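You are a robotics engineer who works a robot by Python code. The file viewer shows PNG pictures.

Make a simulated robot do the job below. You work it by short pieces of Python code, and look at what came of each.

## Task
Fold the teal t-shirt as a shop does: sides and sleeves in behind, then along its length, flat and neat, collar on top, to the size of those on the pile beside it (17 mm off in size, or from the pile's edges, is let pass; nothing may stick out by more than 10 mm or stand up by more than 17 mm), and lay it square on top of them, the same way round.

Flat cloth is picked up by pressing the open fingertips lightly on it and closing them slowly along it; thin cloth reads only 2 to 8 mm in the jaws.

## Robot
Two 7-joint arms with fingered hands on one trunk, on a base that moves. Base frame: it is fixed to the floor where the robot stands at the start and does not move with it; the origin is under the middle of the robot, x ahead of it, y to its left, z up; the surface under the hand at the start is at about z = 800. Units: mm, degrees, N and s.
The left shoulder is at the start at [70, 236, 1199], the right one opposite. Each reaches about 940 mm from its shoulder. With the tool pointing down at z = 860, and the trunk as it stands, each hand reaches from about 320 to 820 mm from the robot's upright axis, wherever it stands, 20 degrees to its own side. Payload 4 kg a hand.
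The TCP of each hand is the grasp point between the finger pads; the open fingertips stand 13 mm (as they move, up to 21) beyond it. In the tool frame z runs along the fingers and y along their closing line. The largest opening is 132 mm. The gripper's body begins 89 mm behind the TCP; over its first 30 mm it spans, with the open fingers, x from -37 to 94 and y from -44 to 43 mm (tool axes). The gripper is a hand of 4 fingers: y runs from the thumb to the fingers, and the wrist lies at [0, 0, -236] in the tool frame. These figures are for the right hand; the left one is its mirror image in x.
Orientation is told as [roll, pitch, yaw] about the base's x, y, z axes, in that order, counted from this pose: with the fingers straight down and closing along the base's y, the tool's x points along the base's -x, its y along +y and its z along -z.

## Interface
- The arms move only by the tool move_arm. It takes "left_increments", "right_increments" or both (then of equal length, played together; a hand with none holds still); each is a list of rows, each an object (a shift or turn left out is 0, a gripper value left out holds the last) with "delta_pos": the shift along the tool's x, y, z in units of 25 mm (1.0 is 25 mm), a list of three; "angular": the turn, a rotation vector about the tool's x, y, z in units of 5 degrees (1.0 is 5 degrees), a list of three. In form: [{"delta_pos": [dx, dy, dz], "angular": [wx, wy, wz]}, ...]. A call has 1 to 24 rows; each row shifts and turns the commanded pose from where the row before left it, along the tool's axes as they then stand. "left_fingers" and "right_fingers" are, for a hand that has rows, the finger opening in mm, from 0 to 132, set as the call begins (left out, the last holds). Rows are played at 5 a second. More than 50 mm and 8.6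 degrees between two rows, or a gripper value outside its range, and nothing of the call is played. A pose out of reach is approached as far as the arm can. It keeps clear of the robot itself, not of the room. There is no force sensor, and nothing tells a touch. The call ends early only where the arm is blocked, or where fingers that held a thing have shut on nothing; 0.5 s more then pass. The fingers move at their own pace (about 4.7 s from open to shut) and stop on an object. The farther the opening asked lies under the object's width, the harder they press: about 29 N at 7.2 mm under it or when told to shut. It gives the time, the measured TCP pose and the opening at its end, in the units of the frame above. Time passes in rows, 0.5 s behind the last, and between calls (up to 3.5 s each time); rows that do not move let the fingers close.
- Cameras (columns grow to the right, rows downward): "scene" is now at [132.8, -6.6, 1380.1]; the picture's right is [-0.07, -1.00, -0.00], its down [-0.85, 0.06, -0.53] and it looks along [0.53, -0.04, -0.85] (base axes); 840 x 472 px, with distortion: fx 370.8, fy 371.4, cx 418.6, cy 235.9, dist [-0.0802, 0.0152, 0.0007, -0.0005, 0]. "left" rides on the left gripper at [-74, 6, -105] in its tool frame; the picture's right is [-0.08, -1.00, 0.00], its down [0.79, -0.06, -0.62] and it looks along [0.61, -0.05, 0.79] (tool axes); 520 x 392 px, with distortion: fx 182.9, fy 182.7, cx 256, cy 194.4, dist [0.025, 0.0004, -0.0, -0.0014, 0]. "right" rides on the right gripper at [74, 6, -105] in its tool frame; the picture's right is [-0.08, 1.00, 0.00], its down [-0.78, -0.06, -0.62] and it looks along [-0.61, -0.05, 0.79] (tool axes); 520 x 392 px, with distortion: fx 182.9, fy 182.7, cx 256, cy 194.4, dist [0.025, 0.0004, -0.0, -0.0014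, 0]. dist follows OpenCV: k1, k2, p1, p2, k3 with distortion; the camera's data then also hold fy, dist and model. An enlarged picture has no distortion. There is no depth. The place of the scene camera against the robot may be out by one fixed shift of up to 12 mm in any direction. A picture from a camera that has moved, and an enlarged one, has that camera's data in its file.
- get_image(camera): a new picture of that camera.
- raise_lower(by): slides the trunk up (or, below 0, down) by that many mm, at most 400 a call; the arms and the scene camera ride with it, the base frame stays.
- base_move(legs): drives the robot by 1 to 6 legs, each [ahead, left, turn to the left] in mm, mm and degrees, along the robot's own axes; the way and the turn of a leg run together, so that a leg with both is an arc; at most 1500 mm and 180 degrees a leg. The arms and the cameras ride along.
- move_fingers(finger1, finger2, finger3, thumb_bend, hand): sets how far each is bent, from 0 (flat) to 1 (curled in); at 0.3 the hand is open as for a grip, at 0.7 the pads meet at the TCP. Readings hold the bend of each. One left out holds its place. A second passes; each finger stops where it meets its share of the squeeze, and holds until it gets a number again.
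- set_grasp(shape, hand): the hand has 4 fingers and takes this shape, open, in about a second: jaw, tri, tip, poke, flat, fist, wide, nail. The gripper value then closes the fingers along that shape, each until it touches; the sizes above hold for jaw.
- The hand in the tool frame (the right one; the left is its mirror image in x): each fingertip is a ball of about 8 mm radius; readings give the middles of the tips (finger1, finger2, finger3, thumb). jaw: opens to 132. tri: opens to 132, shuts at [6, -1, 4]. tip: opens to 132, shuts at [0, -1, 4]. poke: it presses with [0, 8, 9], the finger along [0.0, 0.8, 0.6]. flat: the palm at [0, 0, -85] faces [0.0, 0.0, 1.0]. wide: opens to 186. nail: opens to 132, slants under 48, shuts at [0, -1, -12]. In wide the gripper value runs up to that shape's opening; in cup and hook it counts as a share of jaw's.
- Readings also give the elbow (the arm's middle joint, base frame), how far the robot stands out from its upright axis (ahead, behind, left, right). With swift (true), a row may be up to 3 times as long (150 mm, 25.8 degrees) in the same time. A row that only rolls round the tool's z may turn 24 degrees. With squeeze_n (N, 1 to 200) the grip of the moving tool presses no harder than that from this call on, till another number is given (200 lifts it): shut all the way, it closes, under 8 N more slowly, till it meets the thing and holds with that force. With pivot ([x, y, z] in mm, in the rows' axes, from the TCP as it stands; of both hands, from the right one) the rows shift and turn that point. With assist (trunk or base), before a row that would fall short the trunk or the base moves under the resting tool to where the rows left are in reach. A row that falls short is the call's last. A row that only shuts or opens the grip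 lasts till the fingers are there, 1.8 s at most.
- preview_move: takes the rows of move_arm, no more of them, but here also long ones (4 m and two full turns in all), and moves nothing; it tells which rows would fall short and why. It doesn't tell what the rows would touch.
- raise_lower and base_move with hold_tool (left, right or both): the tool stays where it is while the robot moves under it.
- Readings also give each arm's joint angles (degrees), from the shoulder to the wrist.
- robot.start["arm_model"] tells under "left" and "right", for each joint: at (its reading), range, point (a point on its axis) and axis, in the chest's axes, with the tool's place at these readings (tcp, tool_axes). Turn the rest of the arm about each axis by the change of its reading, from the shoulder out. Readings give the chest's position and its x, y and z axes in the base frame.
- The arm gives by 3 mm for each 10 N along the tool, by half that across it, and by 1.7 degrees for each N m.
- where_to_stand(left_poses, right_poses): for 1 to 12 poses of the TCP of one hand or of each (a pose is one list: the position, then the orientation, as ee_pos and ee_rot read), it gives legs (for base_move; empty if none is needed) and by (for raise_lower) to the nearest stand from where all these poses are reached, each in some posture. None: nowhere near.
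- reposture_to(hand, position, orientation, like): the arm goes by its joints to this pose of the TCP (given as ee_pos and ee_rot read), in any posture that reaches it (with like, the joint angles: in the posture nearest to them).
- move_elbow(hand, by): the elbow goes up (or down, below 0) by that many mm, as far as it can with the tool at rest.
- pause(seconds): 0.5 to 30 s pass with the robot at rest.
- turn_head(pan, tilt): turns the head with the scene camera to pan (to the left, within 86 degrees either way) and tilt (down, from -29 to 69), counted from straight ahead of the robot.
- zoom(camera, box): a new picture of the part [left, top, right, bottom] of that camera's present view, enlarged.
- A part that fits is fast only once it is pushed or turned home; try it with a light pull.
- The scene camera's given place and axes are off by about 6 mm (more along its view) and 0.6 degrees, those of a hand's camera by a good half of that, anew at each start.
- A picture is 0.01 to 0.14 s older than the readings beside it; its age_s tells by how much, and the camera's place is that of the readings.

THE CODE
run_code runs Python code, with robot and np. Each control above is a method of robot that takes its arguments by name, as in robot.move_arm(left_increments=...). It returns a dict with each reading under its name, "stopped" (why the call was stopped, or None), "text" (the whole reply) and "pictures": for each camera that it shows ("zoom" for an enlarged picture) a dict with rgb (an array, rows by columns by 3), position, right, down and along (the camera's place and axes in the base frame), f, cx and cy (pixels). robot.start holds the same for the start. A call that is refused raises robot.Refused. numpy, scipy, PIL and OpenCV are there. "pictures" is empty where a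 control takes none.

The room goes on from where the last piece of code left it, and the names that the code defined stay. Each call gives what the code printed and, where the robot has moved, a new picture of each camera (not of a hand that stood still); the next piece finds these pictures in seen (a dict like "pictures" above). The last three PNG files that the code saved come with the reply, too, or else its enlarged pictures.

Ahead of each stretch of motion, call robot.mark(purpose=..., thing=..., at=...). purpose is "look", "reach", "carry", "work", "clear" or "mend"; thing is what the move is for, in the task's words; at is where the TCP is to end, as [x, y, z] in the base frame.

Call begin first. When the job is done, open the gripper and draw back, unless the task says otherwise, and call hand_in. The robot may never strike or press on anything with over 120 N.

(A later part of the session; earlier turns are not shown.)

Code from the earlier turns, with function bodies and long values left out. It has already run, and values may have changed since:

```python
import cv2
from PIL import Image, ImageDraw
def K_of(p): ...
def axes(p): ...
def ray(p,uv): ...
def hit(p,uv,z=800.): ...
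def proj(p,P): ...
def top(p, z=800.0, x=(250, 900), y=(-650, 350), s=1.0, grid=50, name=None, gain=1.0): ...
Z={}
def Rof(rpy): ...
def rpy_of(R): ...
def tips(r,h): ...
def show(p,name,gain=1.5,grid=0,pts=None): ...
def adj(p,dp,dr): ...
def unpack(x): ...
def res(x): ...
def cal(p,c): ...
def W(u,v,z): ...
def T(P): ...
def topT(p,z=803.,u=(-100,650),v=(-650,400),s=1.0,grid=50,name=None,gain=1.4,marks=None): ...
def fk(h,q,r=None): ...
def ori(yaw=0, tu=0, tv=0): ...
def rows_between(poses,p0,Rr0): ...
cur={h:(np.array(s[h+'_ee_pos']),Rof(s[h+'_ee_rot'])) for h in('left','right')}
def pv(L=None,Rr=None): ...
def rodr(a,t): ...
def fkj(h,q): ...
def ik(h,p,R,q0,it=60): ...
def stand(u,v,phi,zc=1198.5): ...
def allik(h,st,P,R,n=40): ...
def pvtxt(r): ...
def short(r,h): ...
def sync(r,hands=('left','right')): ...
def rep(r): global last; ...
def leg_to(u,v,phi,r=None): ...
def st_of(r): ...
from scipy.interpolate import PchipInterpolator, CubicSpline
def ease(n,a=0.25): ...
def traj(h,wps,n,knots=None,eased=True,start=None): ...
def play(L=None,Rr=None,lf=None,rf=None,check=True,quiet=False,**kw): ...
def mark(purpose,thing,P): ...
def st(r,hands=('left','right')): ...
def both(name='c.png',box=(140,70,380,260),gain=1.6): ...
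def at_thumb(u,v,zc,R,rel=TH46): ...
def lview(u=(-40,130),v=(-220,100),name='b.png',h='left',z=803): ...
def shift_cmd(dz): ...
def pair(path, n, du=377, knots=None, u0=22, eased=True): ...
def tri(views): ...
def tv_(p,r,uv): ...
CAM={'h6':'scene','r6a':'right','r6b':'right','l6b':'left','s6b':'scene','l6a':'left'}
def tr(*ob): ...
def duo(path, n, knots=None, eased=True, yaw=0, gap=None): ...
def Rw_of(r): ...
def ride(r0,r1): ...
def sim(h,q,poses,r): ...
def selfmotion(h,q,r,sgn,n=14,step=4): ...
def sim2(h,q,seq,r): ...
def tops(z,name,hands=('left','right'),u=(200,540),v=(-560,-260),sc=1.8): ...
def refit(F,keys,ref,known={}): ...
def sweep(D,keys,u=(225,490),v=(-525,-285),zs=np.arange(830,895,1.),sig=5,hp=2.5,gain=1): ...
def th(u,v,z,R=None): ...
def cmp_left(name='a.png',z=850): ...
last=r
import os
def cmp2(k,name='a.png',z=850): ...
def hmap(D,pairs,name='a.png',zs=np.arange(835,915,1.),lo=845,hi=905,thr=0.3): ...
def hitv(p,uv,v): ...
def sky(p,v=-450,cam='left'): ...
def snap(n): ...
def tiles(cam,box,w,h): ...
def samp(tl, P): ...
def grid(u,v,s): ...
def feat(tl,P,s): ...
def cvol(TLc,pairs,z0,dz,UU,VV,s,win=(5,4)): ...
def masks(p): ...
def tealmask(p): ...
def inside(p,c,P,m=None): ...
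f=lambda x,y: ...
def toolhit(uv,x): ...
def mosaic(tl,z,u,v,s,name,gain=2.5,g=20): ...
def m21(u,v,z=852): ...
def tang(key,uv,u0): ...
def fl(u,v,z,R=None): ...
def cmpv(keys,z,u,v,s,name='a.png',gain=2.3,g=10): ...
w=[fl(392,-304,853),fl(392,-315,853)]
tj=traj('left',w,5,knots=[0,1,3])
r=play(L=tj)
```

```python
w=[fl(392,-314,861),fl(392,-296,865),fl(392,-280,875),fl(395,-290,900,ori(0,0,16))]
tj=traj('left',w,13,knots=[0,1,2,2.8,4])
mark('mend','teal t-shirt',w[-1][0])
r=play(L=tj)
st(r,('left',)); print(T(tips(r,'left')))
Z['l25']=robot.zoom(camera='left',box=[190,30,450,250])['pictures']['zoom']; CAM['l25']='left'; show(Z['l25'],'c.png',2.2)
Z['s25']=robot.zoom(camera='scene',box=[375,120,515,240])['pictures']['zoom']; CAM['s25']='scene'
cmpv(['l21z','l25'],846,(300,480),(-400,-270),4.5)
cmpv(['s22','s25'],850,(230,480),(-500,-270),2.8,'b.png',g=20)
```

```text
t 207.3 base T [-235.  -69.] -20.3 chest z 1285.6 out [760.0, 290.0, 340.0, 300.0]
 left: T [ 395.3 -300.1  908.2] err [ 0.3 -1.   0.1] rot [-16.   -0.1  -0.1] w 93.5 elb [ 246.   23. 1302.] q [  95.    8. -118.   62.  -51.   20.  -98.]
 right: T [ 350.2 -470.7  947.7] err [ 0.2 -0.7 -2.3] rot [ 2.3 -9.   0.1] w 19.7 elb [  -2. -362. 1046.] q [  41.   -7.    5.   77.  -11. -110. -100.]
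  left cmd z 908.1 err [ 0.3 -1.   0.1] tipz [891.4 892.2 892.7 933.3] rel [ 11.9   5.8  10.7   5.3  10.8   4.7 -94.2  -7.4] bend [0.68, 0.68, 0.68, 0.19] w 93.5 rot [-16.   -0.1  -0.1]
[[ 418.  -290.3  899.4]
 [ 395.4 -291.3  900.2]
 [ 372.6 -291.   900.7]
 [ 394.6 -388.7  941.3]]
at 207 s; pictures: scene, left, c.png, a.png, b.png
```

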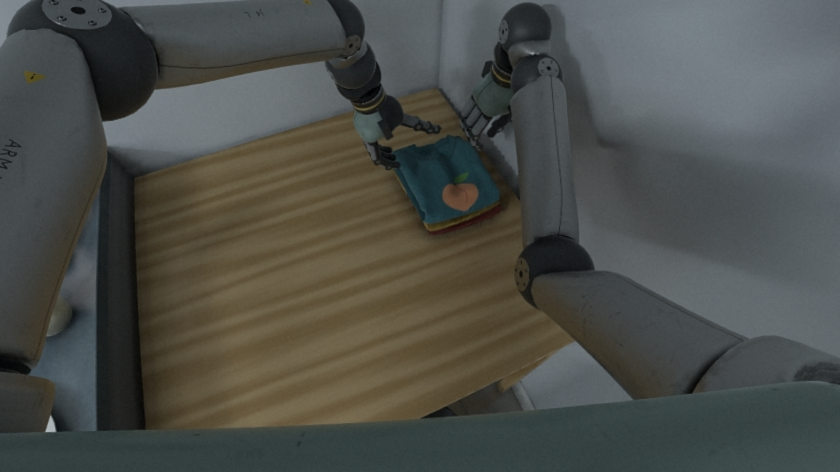

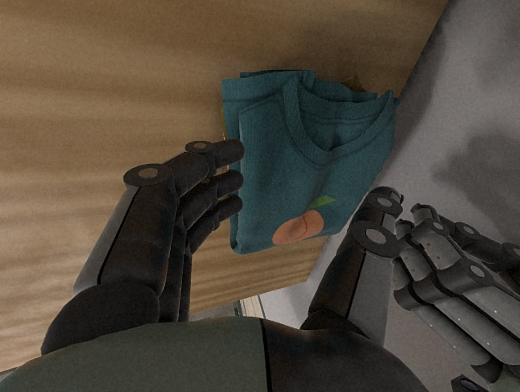

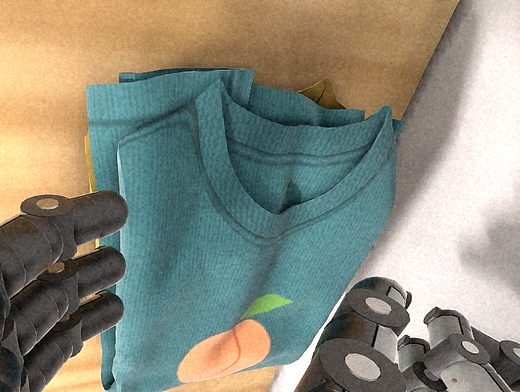

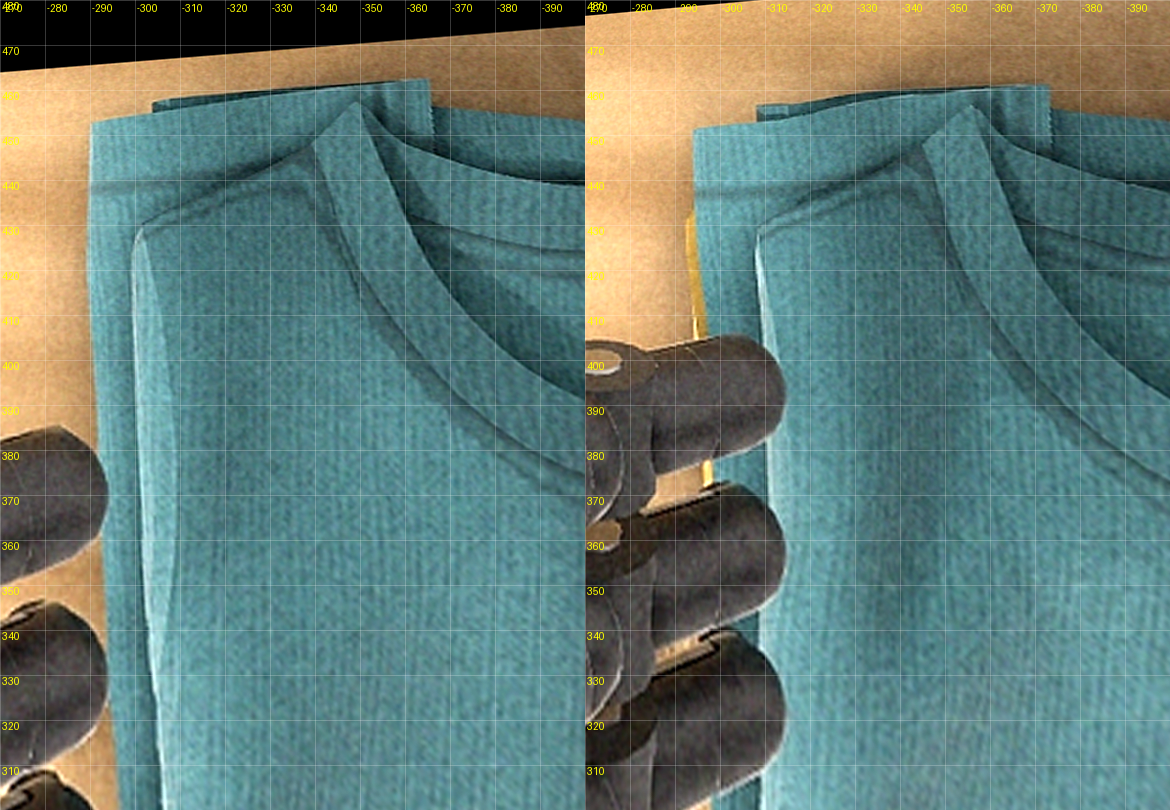

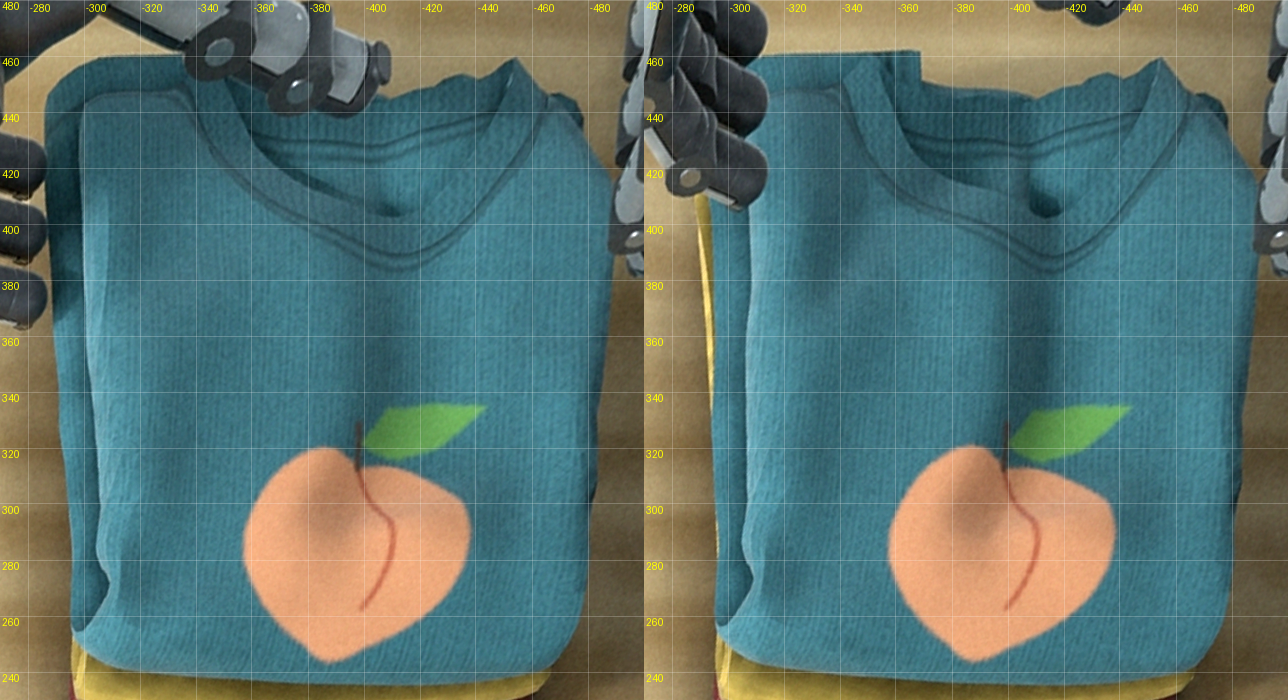

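```python
Z['l25a']=robot.zoom(camera='left',box=[215,60,345,180])['pictures']['zoom']; CAM['l25a']='left'; show(Z['l25a'],'a.png',2.0,grid=50)
Z['s25a']=robot.zoom(camera='scene',box=[388,130,472,178])['pictures']['zoom']; CAM['s25a']='scene'; show(Z['s25a'],'b.png',2.3,grid=50)
Z['r25']=robot.zoom(camera='right',box=[215,0,515,226])['pictures']['zoom']; CAM['r25']='right'; show(Z['r25'],'c.png',2.3,grid=50)
```

```text
at 207 s; pictures: a.png, b.png, c.png
```

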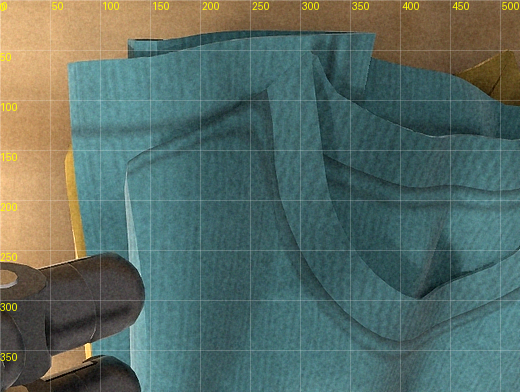

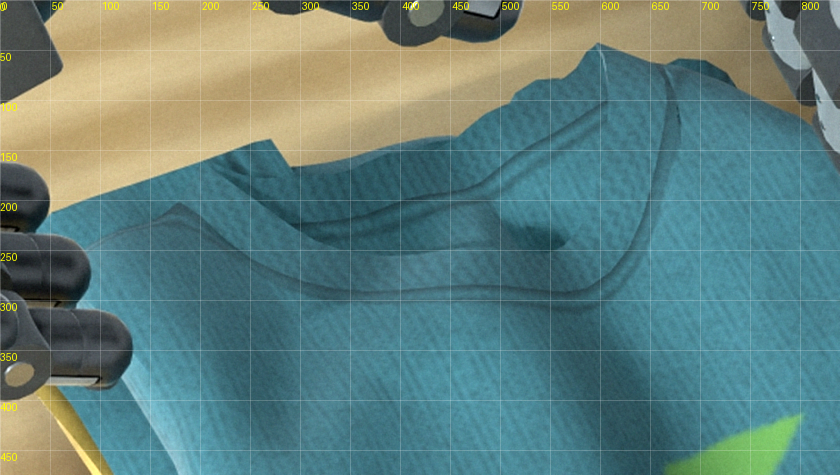

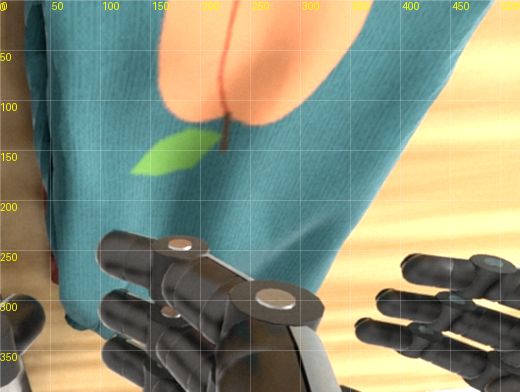

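```python
def curve3(kA,ptsA,kB,curveB,zs=np.arange(835,900,0.25)):
    pa=cal(Z[kA],CAM[kA]); pb=cal(Z[kB],CAM[kB]); C=np.array(curveB,float)
    t=np.r_[0,np.cumsum(np.linalg.norm(np.diff(C,axis=0),axis=1))]; C=PchipInterpolator(t,C)(np.arange(0,t[-1],0.5))
    out=[]
    for a in ptsA:
        P=np.array([hit(pa,[a],z)[0] for z in zs]); uv=proj(pb,P)
        d=np.linalg.norm(uv[:,None]-C[None],axis=2).min(1); i=d.argmin(); out.append(np.r_[T(P[i]),d[i]])
    return np.round(out,1)
print(curve3('s25a',[(180,204),(230,245),(280,275),(340,290),(400,289),(460,286),(520,288),(580,292)],'l25a',[(266,88),(272,130),(274,180),(284,240),(305,285),(340,320),(375,337),(405,340),(440,326),(480,308),(519,290)]))
print(curve3('s25a',[(240,190),(300,232),(380,254),(450,247),(500,241),(560,247)],'l25a',[(311,53),(316,100),(321,160),(335,215),(360,255),(390,285),(418,298),(450,285),(490,268),(519,250)]))
def skyL(p,v):
    pc=cal(p,'right'); m=tealmask(p); pts=[]
    for r_ in range(2,m.shape[0],3):
        cc=np.where(m[r_])[0]
        if len(cc)>20:
            # last run of teal
            c=cc.max()
            if m[r_,c-6:c].all() and c<m.shape[1]-2: pts.append((c,r_))
    P=hitv(pc,pts,v); P=P[(P[:,2]>845)&(P[:,2]<900)]; o=np.argsort(P[:,0])
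    return np.interp(np.arange(290,431,20),P[o,0],P[o,2]).round()
Z['r25f']=robot.get_image(camera='right')['pictures']['right']; CAM['r25f']='right'
print(np.arange(290,431,20))
for k in('r20','r25f'): print(k,skyL(Z[k],-310))
```

```text
[[ 448.7 -340.3  851.8    7.5]
 [ 439.8 -349.1  843.     0.1]
 [ 415.1 -351.1  856.     0.1]
 [ 399.8 -359.2  862.5    0.2]
 [ 390.9 -369.9  867.     0.3]
 [ 385.  -382.   868.5    0.3]
 [ 381.2 -395.2  866.     0.1]
 [ 379.2 -409.8  860.5    0.3]]
[[ 452.9 -357.4  845.5    0.1]
 [ 430.6 -363.   850.2    0.2]
 [ 410.3 -374.1  857.8    0.2]
 [ 399.7 -386.5  865.     0.4]
 [ 395.8 -397.2  866.2    0.1]
 [ 394.9 -412.6  858.8    0.2]]
[290 310 330 350 370 390 410 430]
r20 [879. 880. 880. 882. 883. 884. 884. 884.]
r25f [878. 879. 878. 878. 877. 876. 877. 877.]
at 207 s; pictures: none, as the robot has not moved
```

```python
R12=ori(0,0,12)
w=[fl(393,-312,893,R12),fl(392,-320,878,R12),fl(392,-320,868,R12),fl(398.5,-313,867.5,R12)]
tj=traj('left',w,15,knots=[0,1.2,2,2.8,4])
mark('mend','teal t-shirt',w[-1][0])
r=play(L=tj)
st(r,('left',)); print(T(tips(r,'left')))
Z['l26']=robot.zoom(camera='left',box=[150,30,420,250])['pictures']['zoom']; CAM['l26']='left'; show(Z['l26'],'c.png',2.0)
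Z['s26']=robot.zoom(camera='scene',box=[375,120,515,240])['pictures']['zoom']; CAM['s26']='scene'
cmpv(['l25','l26'],850,(340,480),(-400,-270),4.5)
cmpv(['s25','s26'],850,(230,480),(-500,-270),2.8,'b.png',g=20)
```

```text
t 211.2 base T [-235.  -69.] -20.3 chest z 1285.6 out [770.0, 290.0, 300.0, 300.0]
 left: T [ 398.7 -324.5  874.5] err [ 0.2 -1.9 -0.5] rot [-12.1   0.1  -0.2] w 94.7 elb [ 219.  -38. 1274.] q [  91.   -4. -124.   45.  -52.   26. -100.]
 right: T [ 350.  -471.   947.6] err [ 0.  -1.  -2.4] rot [ 2.3 -9.  -0. ] w 19.7 elb [  -2. -362. 1046.] q [  41.   -7.    5.   77.  -11. -110. -100.]
  left cmd z 875.0 err [ 0.2 -1.9 -0.5] tipz [858.3 859.1 859.7 894.2] rel [ 11.9   5.8  10.7   5.3  10.8   4.7 -95.   -8. ] bend [0.68, 0.68, 0.68, 0.23] w 94.7 rot [-12.1   0.1  -0.2]
[[ 421.4 -314.2  866.3]
 [ 398.8 -315.2  867.1]
 [ 376.  -314.9  867.7]
 [ 398.8 -415.7  902.2]]
at 211 s; pictures: scene, left, c.png, a.png, b.png
```

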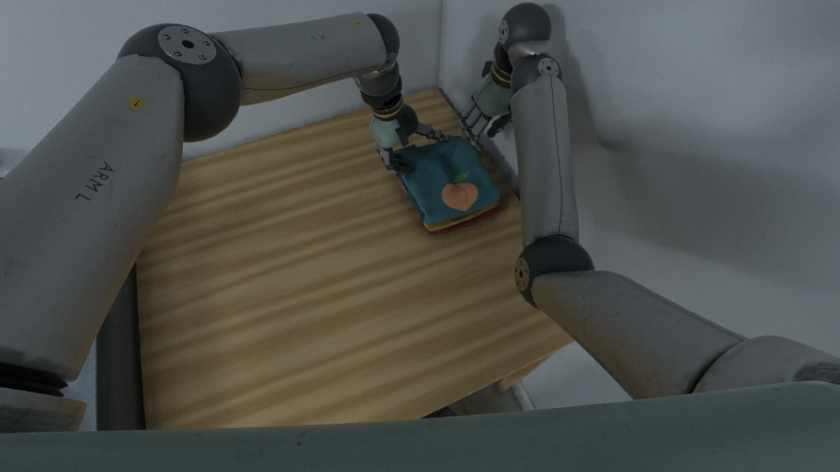

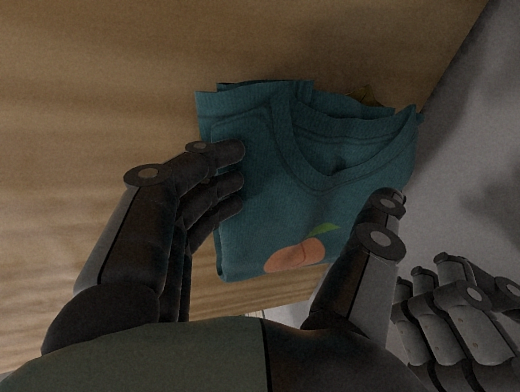

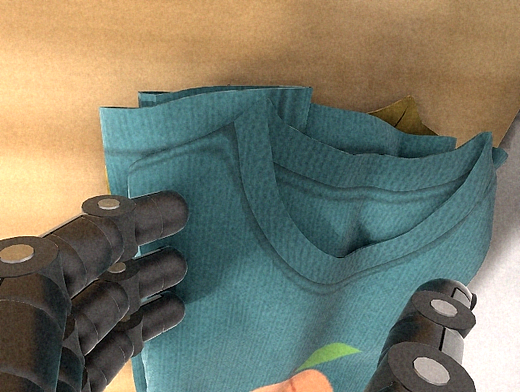

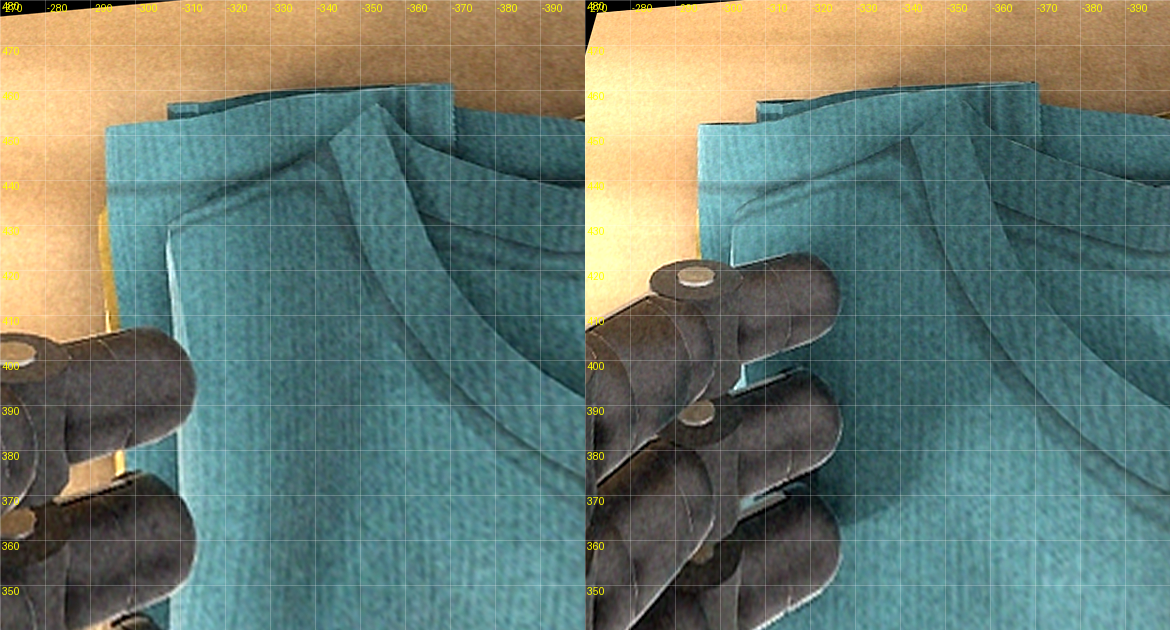

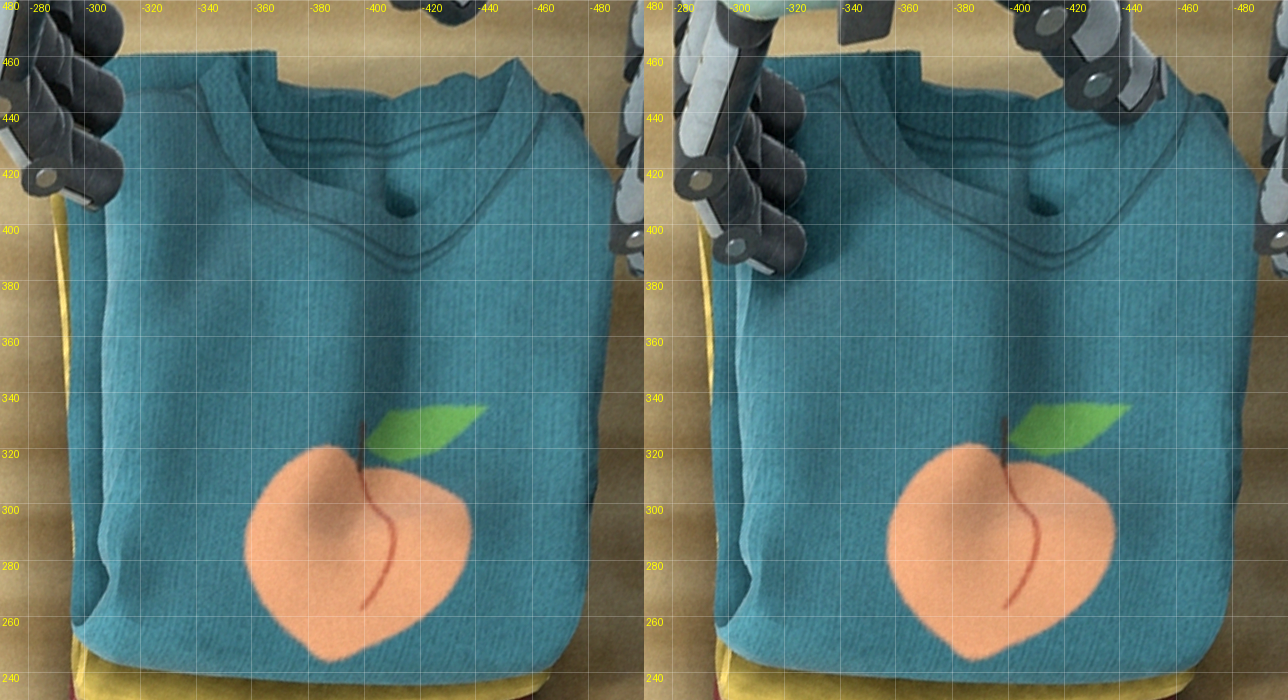

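```python
w=[fl(400,-312.5,866,R12),fl(405,-309,866,R12)]
tj=traj('left',w,5,knots=[0,1,3])
mark('mend','teal t-shirt',w[-1][0])
r=play(L=tj)
st(r,('left',)); print(T(tips(r,'left')))
Z['l27']=robot.zoom(camera='left',box=[150,30,420,250])['pictures']['zoom']; CAM['l27']='left'
Z['s27']=robot.zoom(camera='scene',box=[375,120,515,240])['pictures']['zoom']; CAM['s27']='scene'
cmpv(['l25','l27'],850,(340,480),(-400,-270),4.5)
cmpv(['s25','s27'],850,(230,480),(-500,-270),2.8,'b.png',g=20)
```

```text
t 212.4 base T [-235.  -69.] -20.3 chest z 1285.6 out [780.0, 290.0, 300.0, 300.0]
 left: T [ 404.9 -319.6  873.3] err [-0.1 -1.  -0.2] rot [-12.1   0.1  -0.2] w 94.7 elb [ 220.  -37. 1272.] q [  91.   -4. -124.   44.  -52.   27. -101.]
 right: T [ 350.1 -470.9  947.6] err [ 0.1 -0.9 -2.4] rot [ 2.3 -9.   0.1] w 19.7 elb [  -2. -362. 1046.] q [  41.   -7.    5.   77.  -11. -110. -100.]
  left cmd z 873.5 err [-0.1 -1.  -0.2] tipz [857.1 857.9 858.5 893. ] rel [ 11.9   5.8  10.7   5.3  10.8   4.7 -95.   -8. ] bend [0.68, 0.68, 0.68, 0.24] w 94.7 rot [-12.1   0.1  -0.2]
[[ 427.6 -309.3  865.1]
 [ 405.  -310.3  865.9]
 [ 382.2 -310.   866.5]
 [ 405.  -410.9  901. ]]
at 212 s; pictures: scene, left, a.png, b.png
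```

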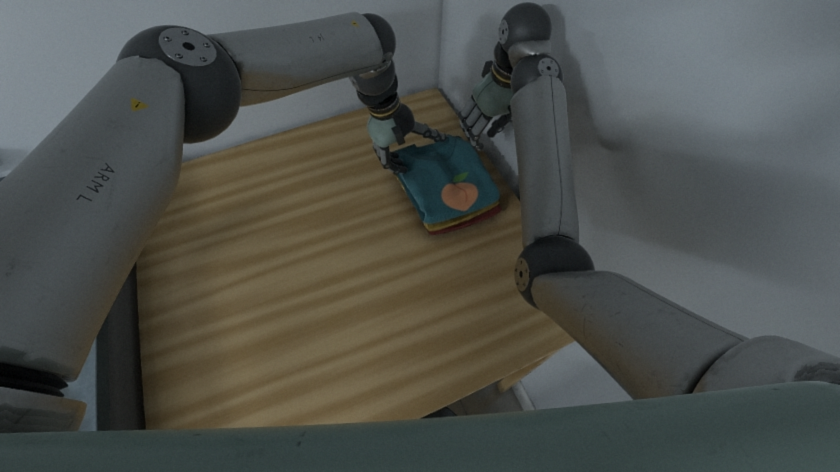

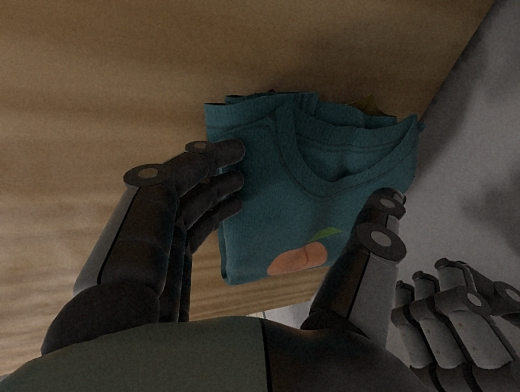

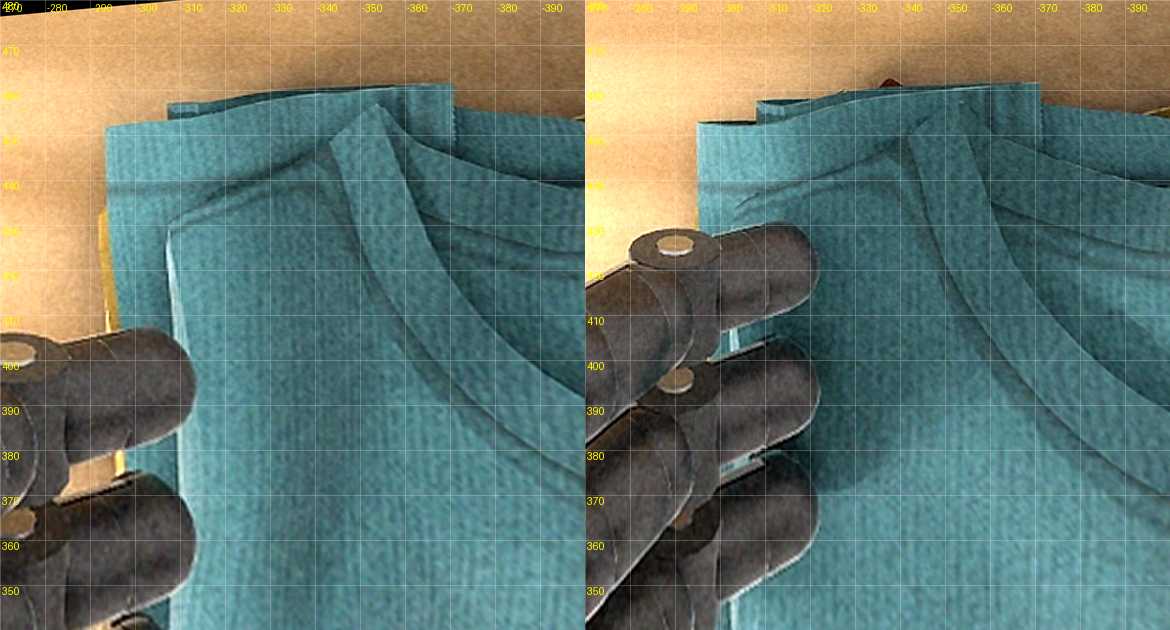

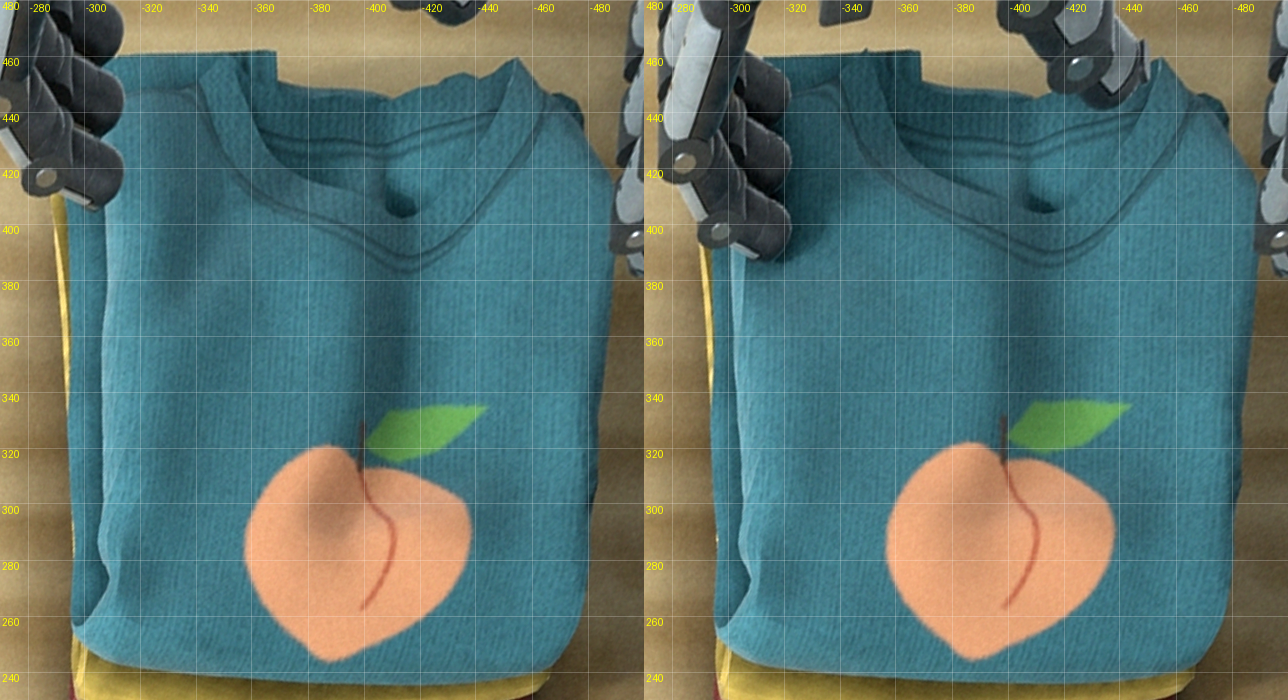

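```python
R30=ori(-0.9,0,30)
w=[fl(405,-308,884,R12),fl(385,-280,886,ori(0,0,19)),fl(362,-268,850,ori(-0.5,0,27)),fl(358,-272,830,R30),fl(358,-284,828.5,R30)]
tj=traj('left',w,19,knots=[0,1,2,3.2,4,4.8])
print([round(float((P+R@np.array([0,-95,-8.]))[2]-8)) for P,R in tj])
mark('mend','pile of t-shirts',w[-1][0])
r=play(L=tj)
st(r,('left',)); print(T(tips(r,'left')))
Z['l28']=robot.zoom(camera='left',box=[150,10,420,250])['pictures']['zoom']; CAM['l28']='left'; show(Z['l28'],'c.png',2.0)
Z['s28']=robot.zoom(camera='scene',box=[375,120,515,240])['pictures']['zoom']; CAM['s28']='scene'; show(Z['s28'],'s.png',2.2)
Z['r28']=robot.get_image(camera='right')['pictures']['right']; CAM['r28']='right'
```

```text
[894, 898, 903, 908, 911, 916, 921, 924, 925, 919, 910, 902, 895, 888, 886, 885, 885, 885, 885]
t 217.0 base T [-235.  -69.] -20.3 chest z 1285.8 out [720.0, 290.0, 420.0, 300.0]
 left: T [ 358.2 -291.6  838.4] err [ 0.4 -0.7 -0.2] rot [-29.9  -0.5  -0.9] w 94.7 elb [ 258.  102. 1242.] q [  85.   21. -115.   76.  -33.    7. -101.]
 right: T [ 350.2 -470.4  947.7] err [ 0.2 -0.4 -2.3] rot [ 2.3 -9.   0.1] w 19.7 elb [  -2. -362. 1046.] q [  41.   -7.    5.   77.  -11. -110. -100.]
  left cmd z 838.6 err [ 0.4 -0.7 -0.2] tipz [819.6 820.5 820.7 884.7] rel [ 11.9   5.8  10.7   5.3  10.8   4.7 -95.   -8. ] bend [0.68, 0.68, 0.68, 0.25] w 94.7 rot [-29.9  -0.5  -0.9]
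[[ 381.1 -284.5  827.6]
 [ 358.5 -284.9  828.5]
 [ 335.7 -284.2  828.7]
 [ 356.9 -369.9  892.7]]
at 217 s; pictures: scene, left, c.png, s.png
```

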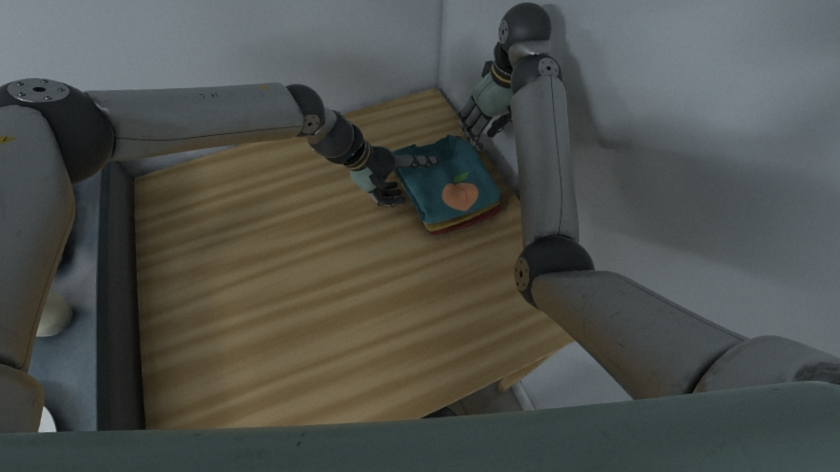

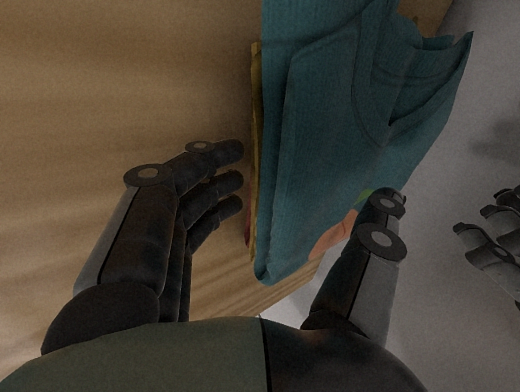

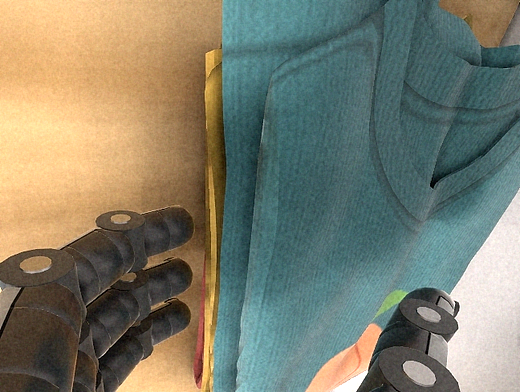

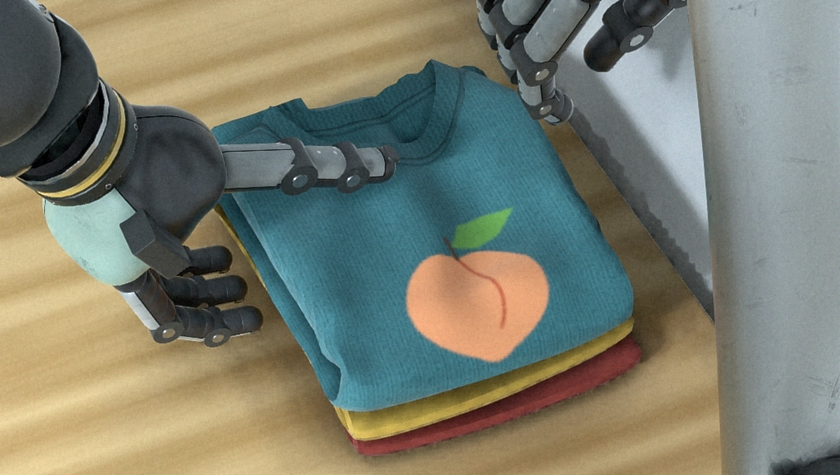

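```python
w=[fl(358,-300,828.5,R30)]
tj=traj('left',w,7)
mark('mend','pile of t-shirts',w[-1][0])
r=play(L=tj)
st(r,('left',)); print(T(tips(r,'left')))
Z['l29']=robot.zoom(camera='left',box=[150,10,420,250])['pictures']['zoom']; CAM['l29']='left'; show(Z['l29'],'c.png',2.0)
Z['s29']=robot.zoom(camera='scene',box=[375,120,515,240])['pictures']['zoom']; CAM['s29']='scene'
Z['r29']=robot.get_image(camera='right')['pictures']['right']; CAM['r29']='right'
cmpv(['s28','s29'],826,(200,480),(-510,-270),2.8,'b.png',g=20)
cmpv(['r28','r29'],826,(250,500),(-520,-380),3.5,'a.png',g=10,gain=2.8)
```

```text
t 218.9 base T [-235.  -69.] -20.3 chest z 1285.8 out [720.0, 290.0, 400.0, 300.0]
 left: T [ 358.3 -307.3  838.3] err [ 0.5 -0.4 -0.3] rot [-29.9  -0.5  -0.9] w 93.6 elb [ 256.   86. 1239.] q [  84.   18. -114.   74.  -34.    7. -101.]
 right: T [ 350.1 -470.2  947.8] err [ 0.1 -0.2 -2.2] rot [ 2.3 -9.   0.1] w 19.7 elb [  -2. -362. 1046.] q [  41.   -7.    5.   77.  -11. -110. -100.]
  left cmd z 838.6 err [ 0.5 -0.4 -0.3] tipz [819.5 820.4 820.6 884.3] rel [ 11.9   5.8  10.7   5.3  10.8   4.7 -94.   -8.2] bend [0.68, 0.68, 0.68, 0.19] w 93.6 rot [-29.9  -0.5  -0.9]
[[ 381.2 -300.2  827.5]
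 [ 358.6 -300.7  828.4]
 [ 335.8 -299.9  828.6]
 [ 356.2 -384.7  892.3]]
at 219 s; pictures: scene, left, c.png, b.png, a.png
```

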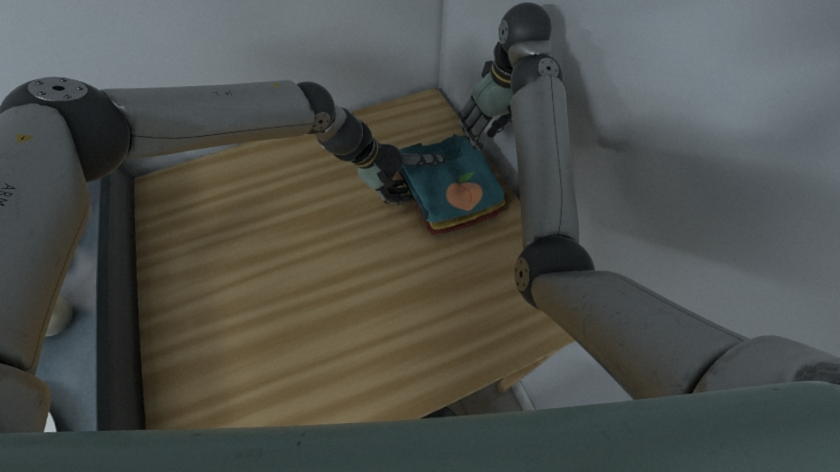

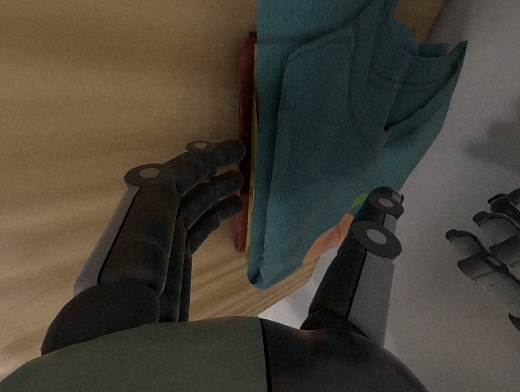

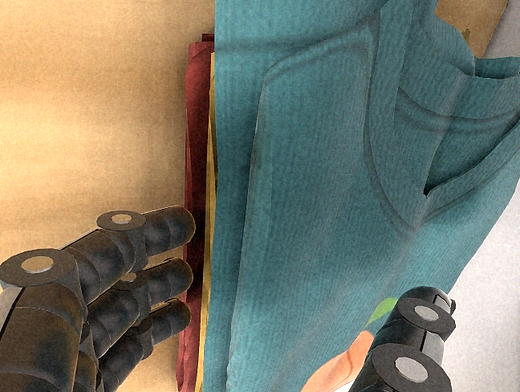

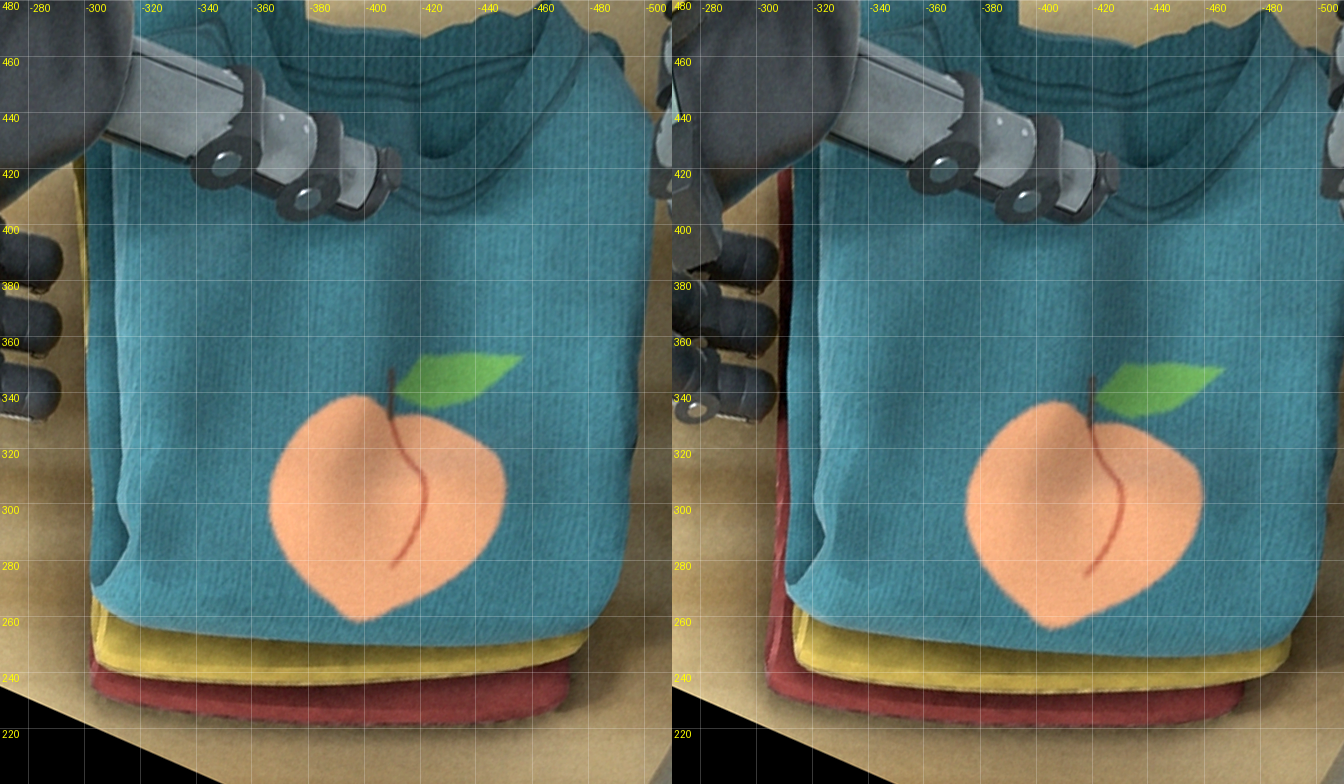

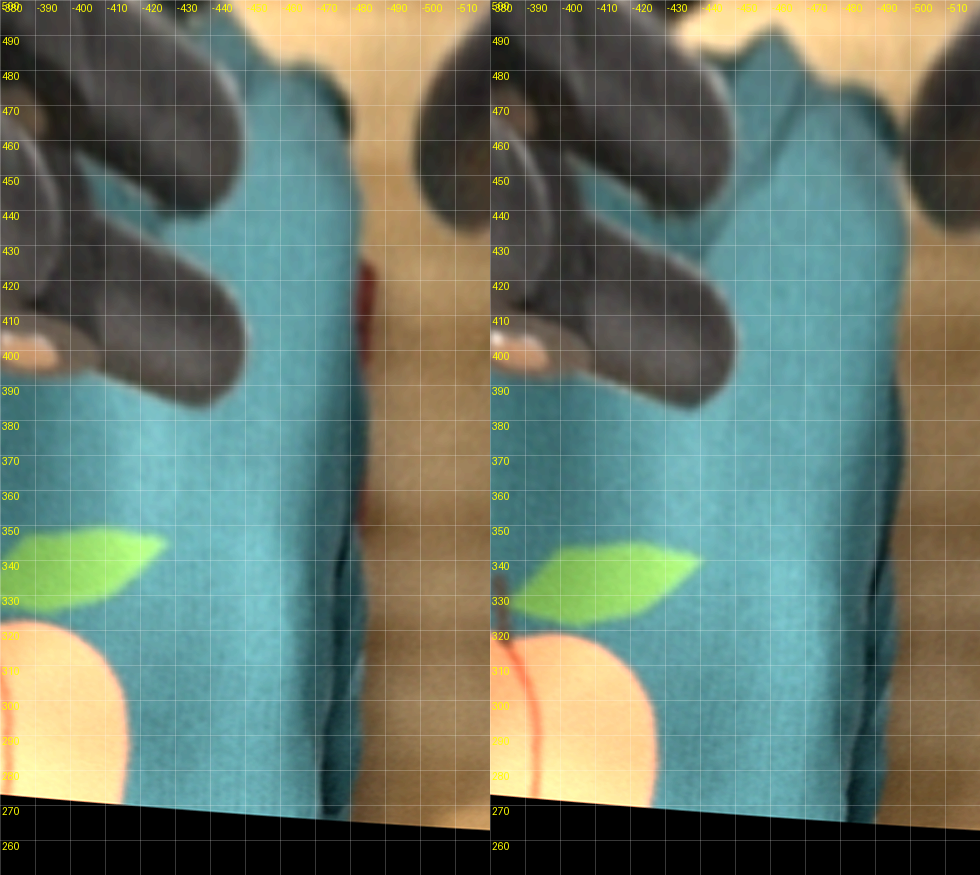

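```python
w=[fl(358,-280,831,R30),fl(360,-255,880,ori(0,0,22))]
tjL=traj('left',w,8,knots=[0,1,2.2])
mark('clear','teal t-shirt',W(372,-185,985))
# one flowing path for both hands; the fingers open once the left hand is off the pile
wl=w+[(W(372,-185,985),ori(0,0,8))]
tjL=traj('left',wl,22,knots=[0,1,2.4,5])
wr=[(W(342,-455,975),ori(0,-11,-1)),(W(322,-405,1020),ori(0,-17,0))]
tjR=traj('right',wr,22,knots=[0,1,2])
out=sim('right',np.array(last['right_joint angles'],float),tjR,last); print([int(o_[2]) for o_ in out],out[-1][0].round(),min(o_[1][3][1] for o_ in out).round())
print([ (T(P).round().tolist()) for P,R in tjL[:8]])
print(robot.preview_move(left_increments=rows_between(tjL,*cur['left']),right_increments=rows_between(tjR,*cur['right']))['text'][:400])
```

```text
[1, 1, 1, 1, 1, 1, 1, 1, 1, 1, 1, 1, 1, 0, 0, 0, 0, 0, 0, 0, 0, 0] [  32.  -11.   -3.   99.   -8. -114.  -96.] -362.0
[[358.0, -306.0, 839.0], [358.0, -304.0, 839.0], [358.0, -300.0, 839.0], [358.0, -295.0, 839.0], [358.0, -290.0, 840.0], [358.0, -285.0, 842.0], [358.0, -280.0, 848.0], [358.0, -276.0, 858.0]]
right hand would fall short: row 19, 21 (row 19: joint 6 at its end (1 is at the shoulder); short by 7.0 mm and 0.0 degrees; another posture of the arm reaches the last pose; with assist the robot looks for a place from which the rows are in reach)
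left fingertips at the last pose, as now bent (base frame): [[722.0, -271.0, 977.0], [700.0, -268.0, 978.0], [677.0, -264.0, 978.0], [681.0, -369.0, 10
at 219 s; pictures: scene
```

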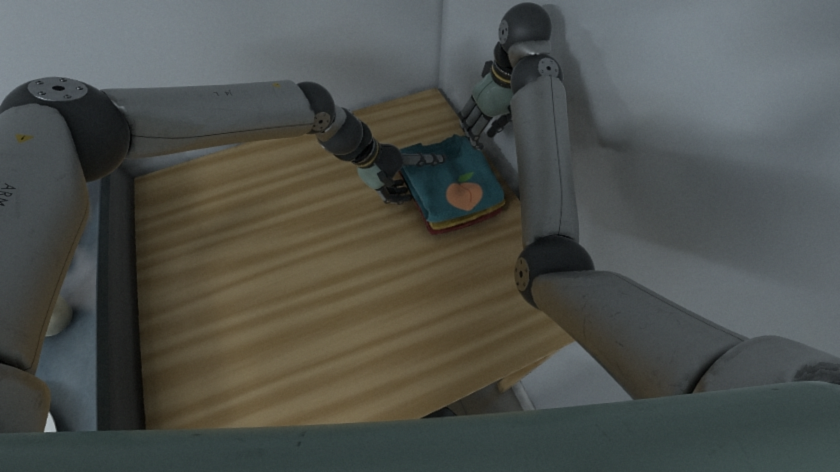

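```python
w=[fl(358,-282,831,R30),fl(360,-258,880,ori(0,0,22))]
mark('clear','teal t-shirt',W(372,-185,985))
r=play(L=traj('left',w,8,knots=[0,1,2.4]),quiet=True)
wl=[(W(372,-185,985),ori(0,0,8))]
tjL=traj('left',wl,20)
wr=[(W(345,-450,975),ori(0,-13,-1)),(W(335,-405,1010),ori(0,-20,0))]
tjR=traj('right',wr,20,knots=[0,1,2])
out=sim('right',np.array(last['right_joint angles'],float),tjR,last); print([int(o_[2]) for o_ in out],out[-1][0].round(),min(o_[1][3][1] for o_ in out).round())
r=play(L=tjL,Rr=tjR,lf=132,rf=132)
if r:
    Z['s30']=robot.zoom(camera='scene',box=[380,122,520,242])['pictures']['zoom']; CAM['s30']='scene'; show(Z['s30'],'s.png',2.2)
```

```text
[1, 1, 1, 1, 1, 1, 1, 1, 1, 1, 1, 1, 1, 1, 1, 1, 1, 1, 1, 1] [  34.  -12.   -1.   98.  -11. -113.  -95.] -362.0
t 225.3 base T [-235.  -69.] -20.3 chest z 1286.4 out [700.0, 290.0, 420.0, 300.0]
 left: T [ 372.  -185.8  984.1] err [-0.  -0.8 -0.9] rot [-8.1 -0.3  0. ] w 131.8 elb [ 252.  115. 1368.] q [ 106.   22. -116.   85.  -64.   17.  -95.]
 right: T [ 335.6 -405.8 1007.9] err [ 0.6 -0.8 -2.1] rot [  0.1 -20.1   0.2] w 131.6 elb [ -29. -329. 1018.] q [  33.  -10.   -4.   98.   -5. -112.  -99.]
at 225 s; pictures: scene, right, left, s.png
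```

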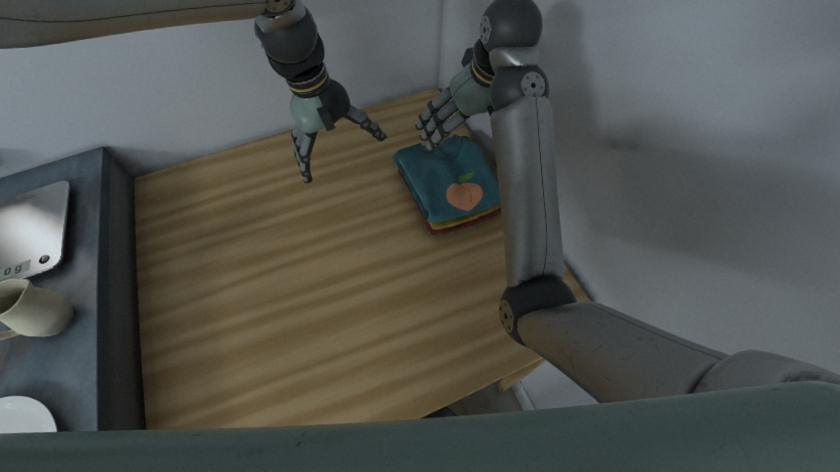

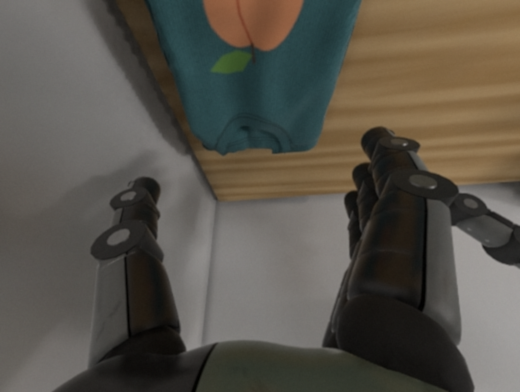

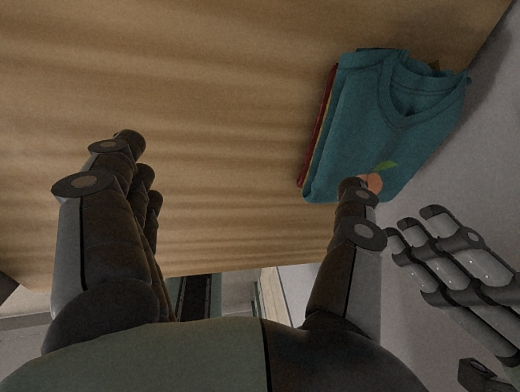

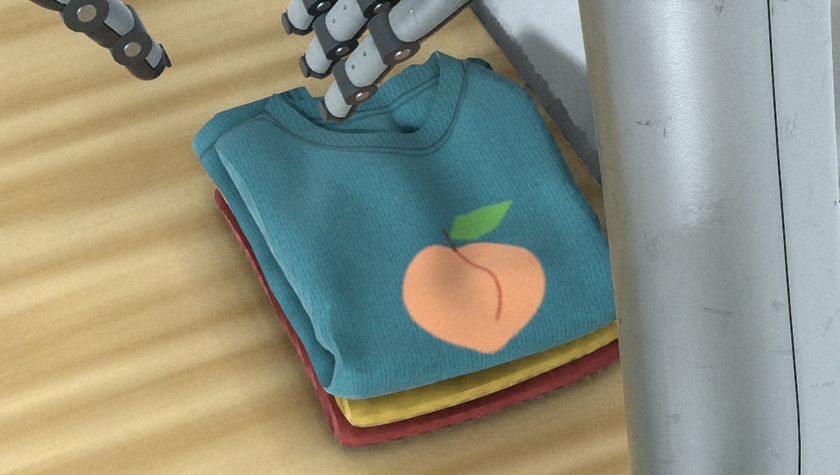

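```python
Z['l30']=robot.zoom(camera='left',box=[280,35,490,215])['pictures']['zoom']; CAM['l30']='left'
Z['r30']=robot.zoom(camera='right',box=[135,0,375,180])['pictures']['zoom']; CAM['r30']='right'
Image.fromarray(np.clip(np.hstack([cv2.resize(Z[k]['rgb'],(728,549),interpolation=cv2.INTER_CUBIC) for k in('l30','r30')])*2.0,0,255).astype(np.uint8)).save('c.png')
cmpv(['r30','s30'],856,(220,490),(-520,-285),2.9,'a.png',g=10,gain=2.2)
print(T(Z['r30']['position']),T(Z['l30']['position']))
```

```text
[ 229.5 -399.3 1081.3] [ 446.4 -165.1 1086.9]
at 225 s; pictures: c.png, a.png
```

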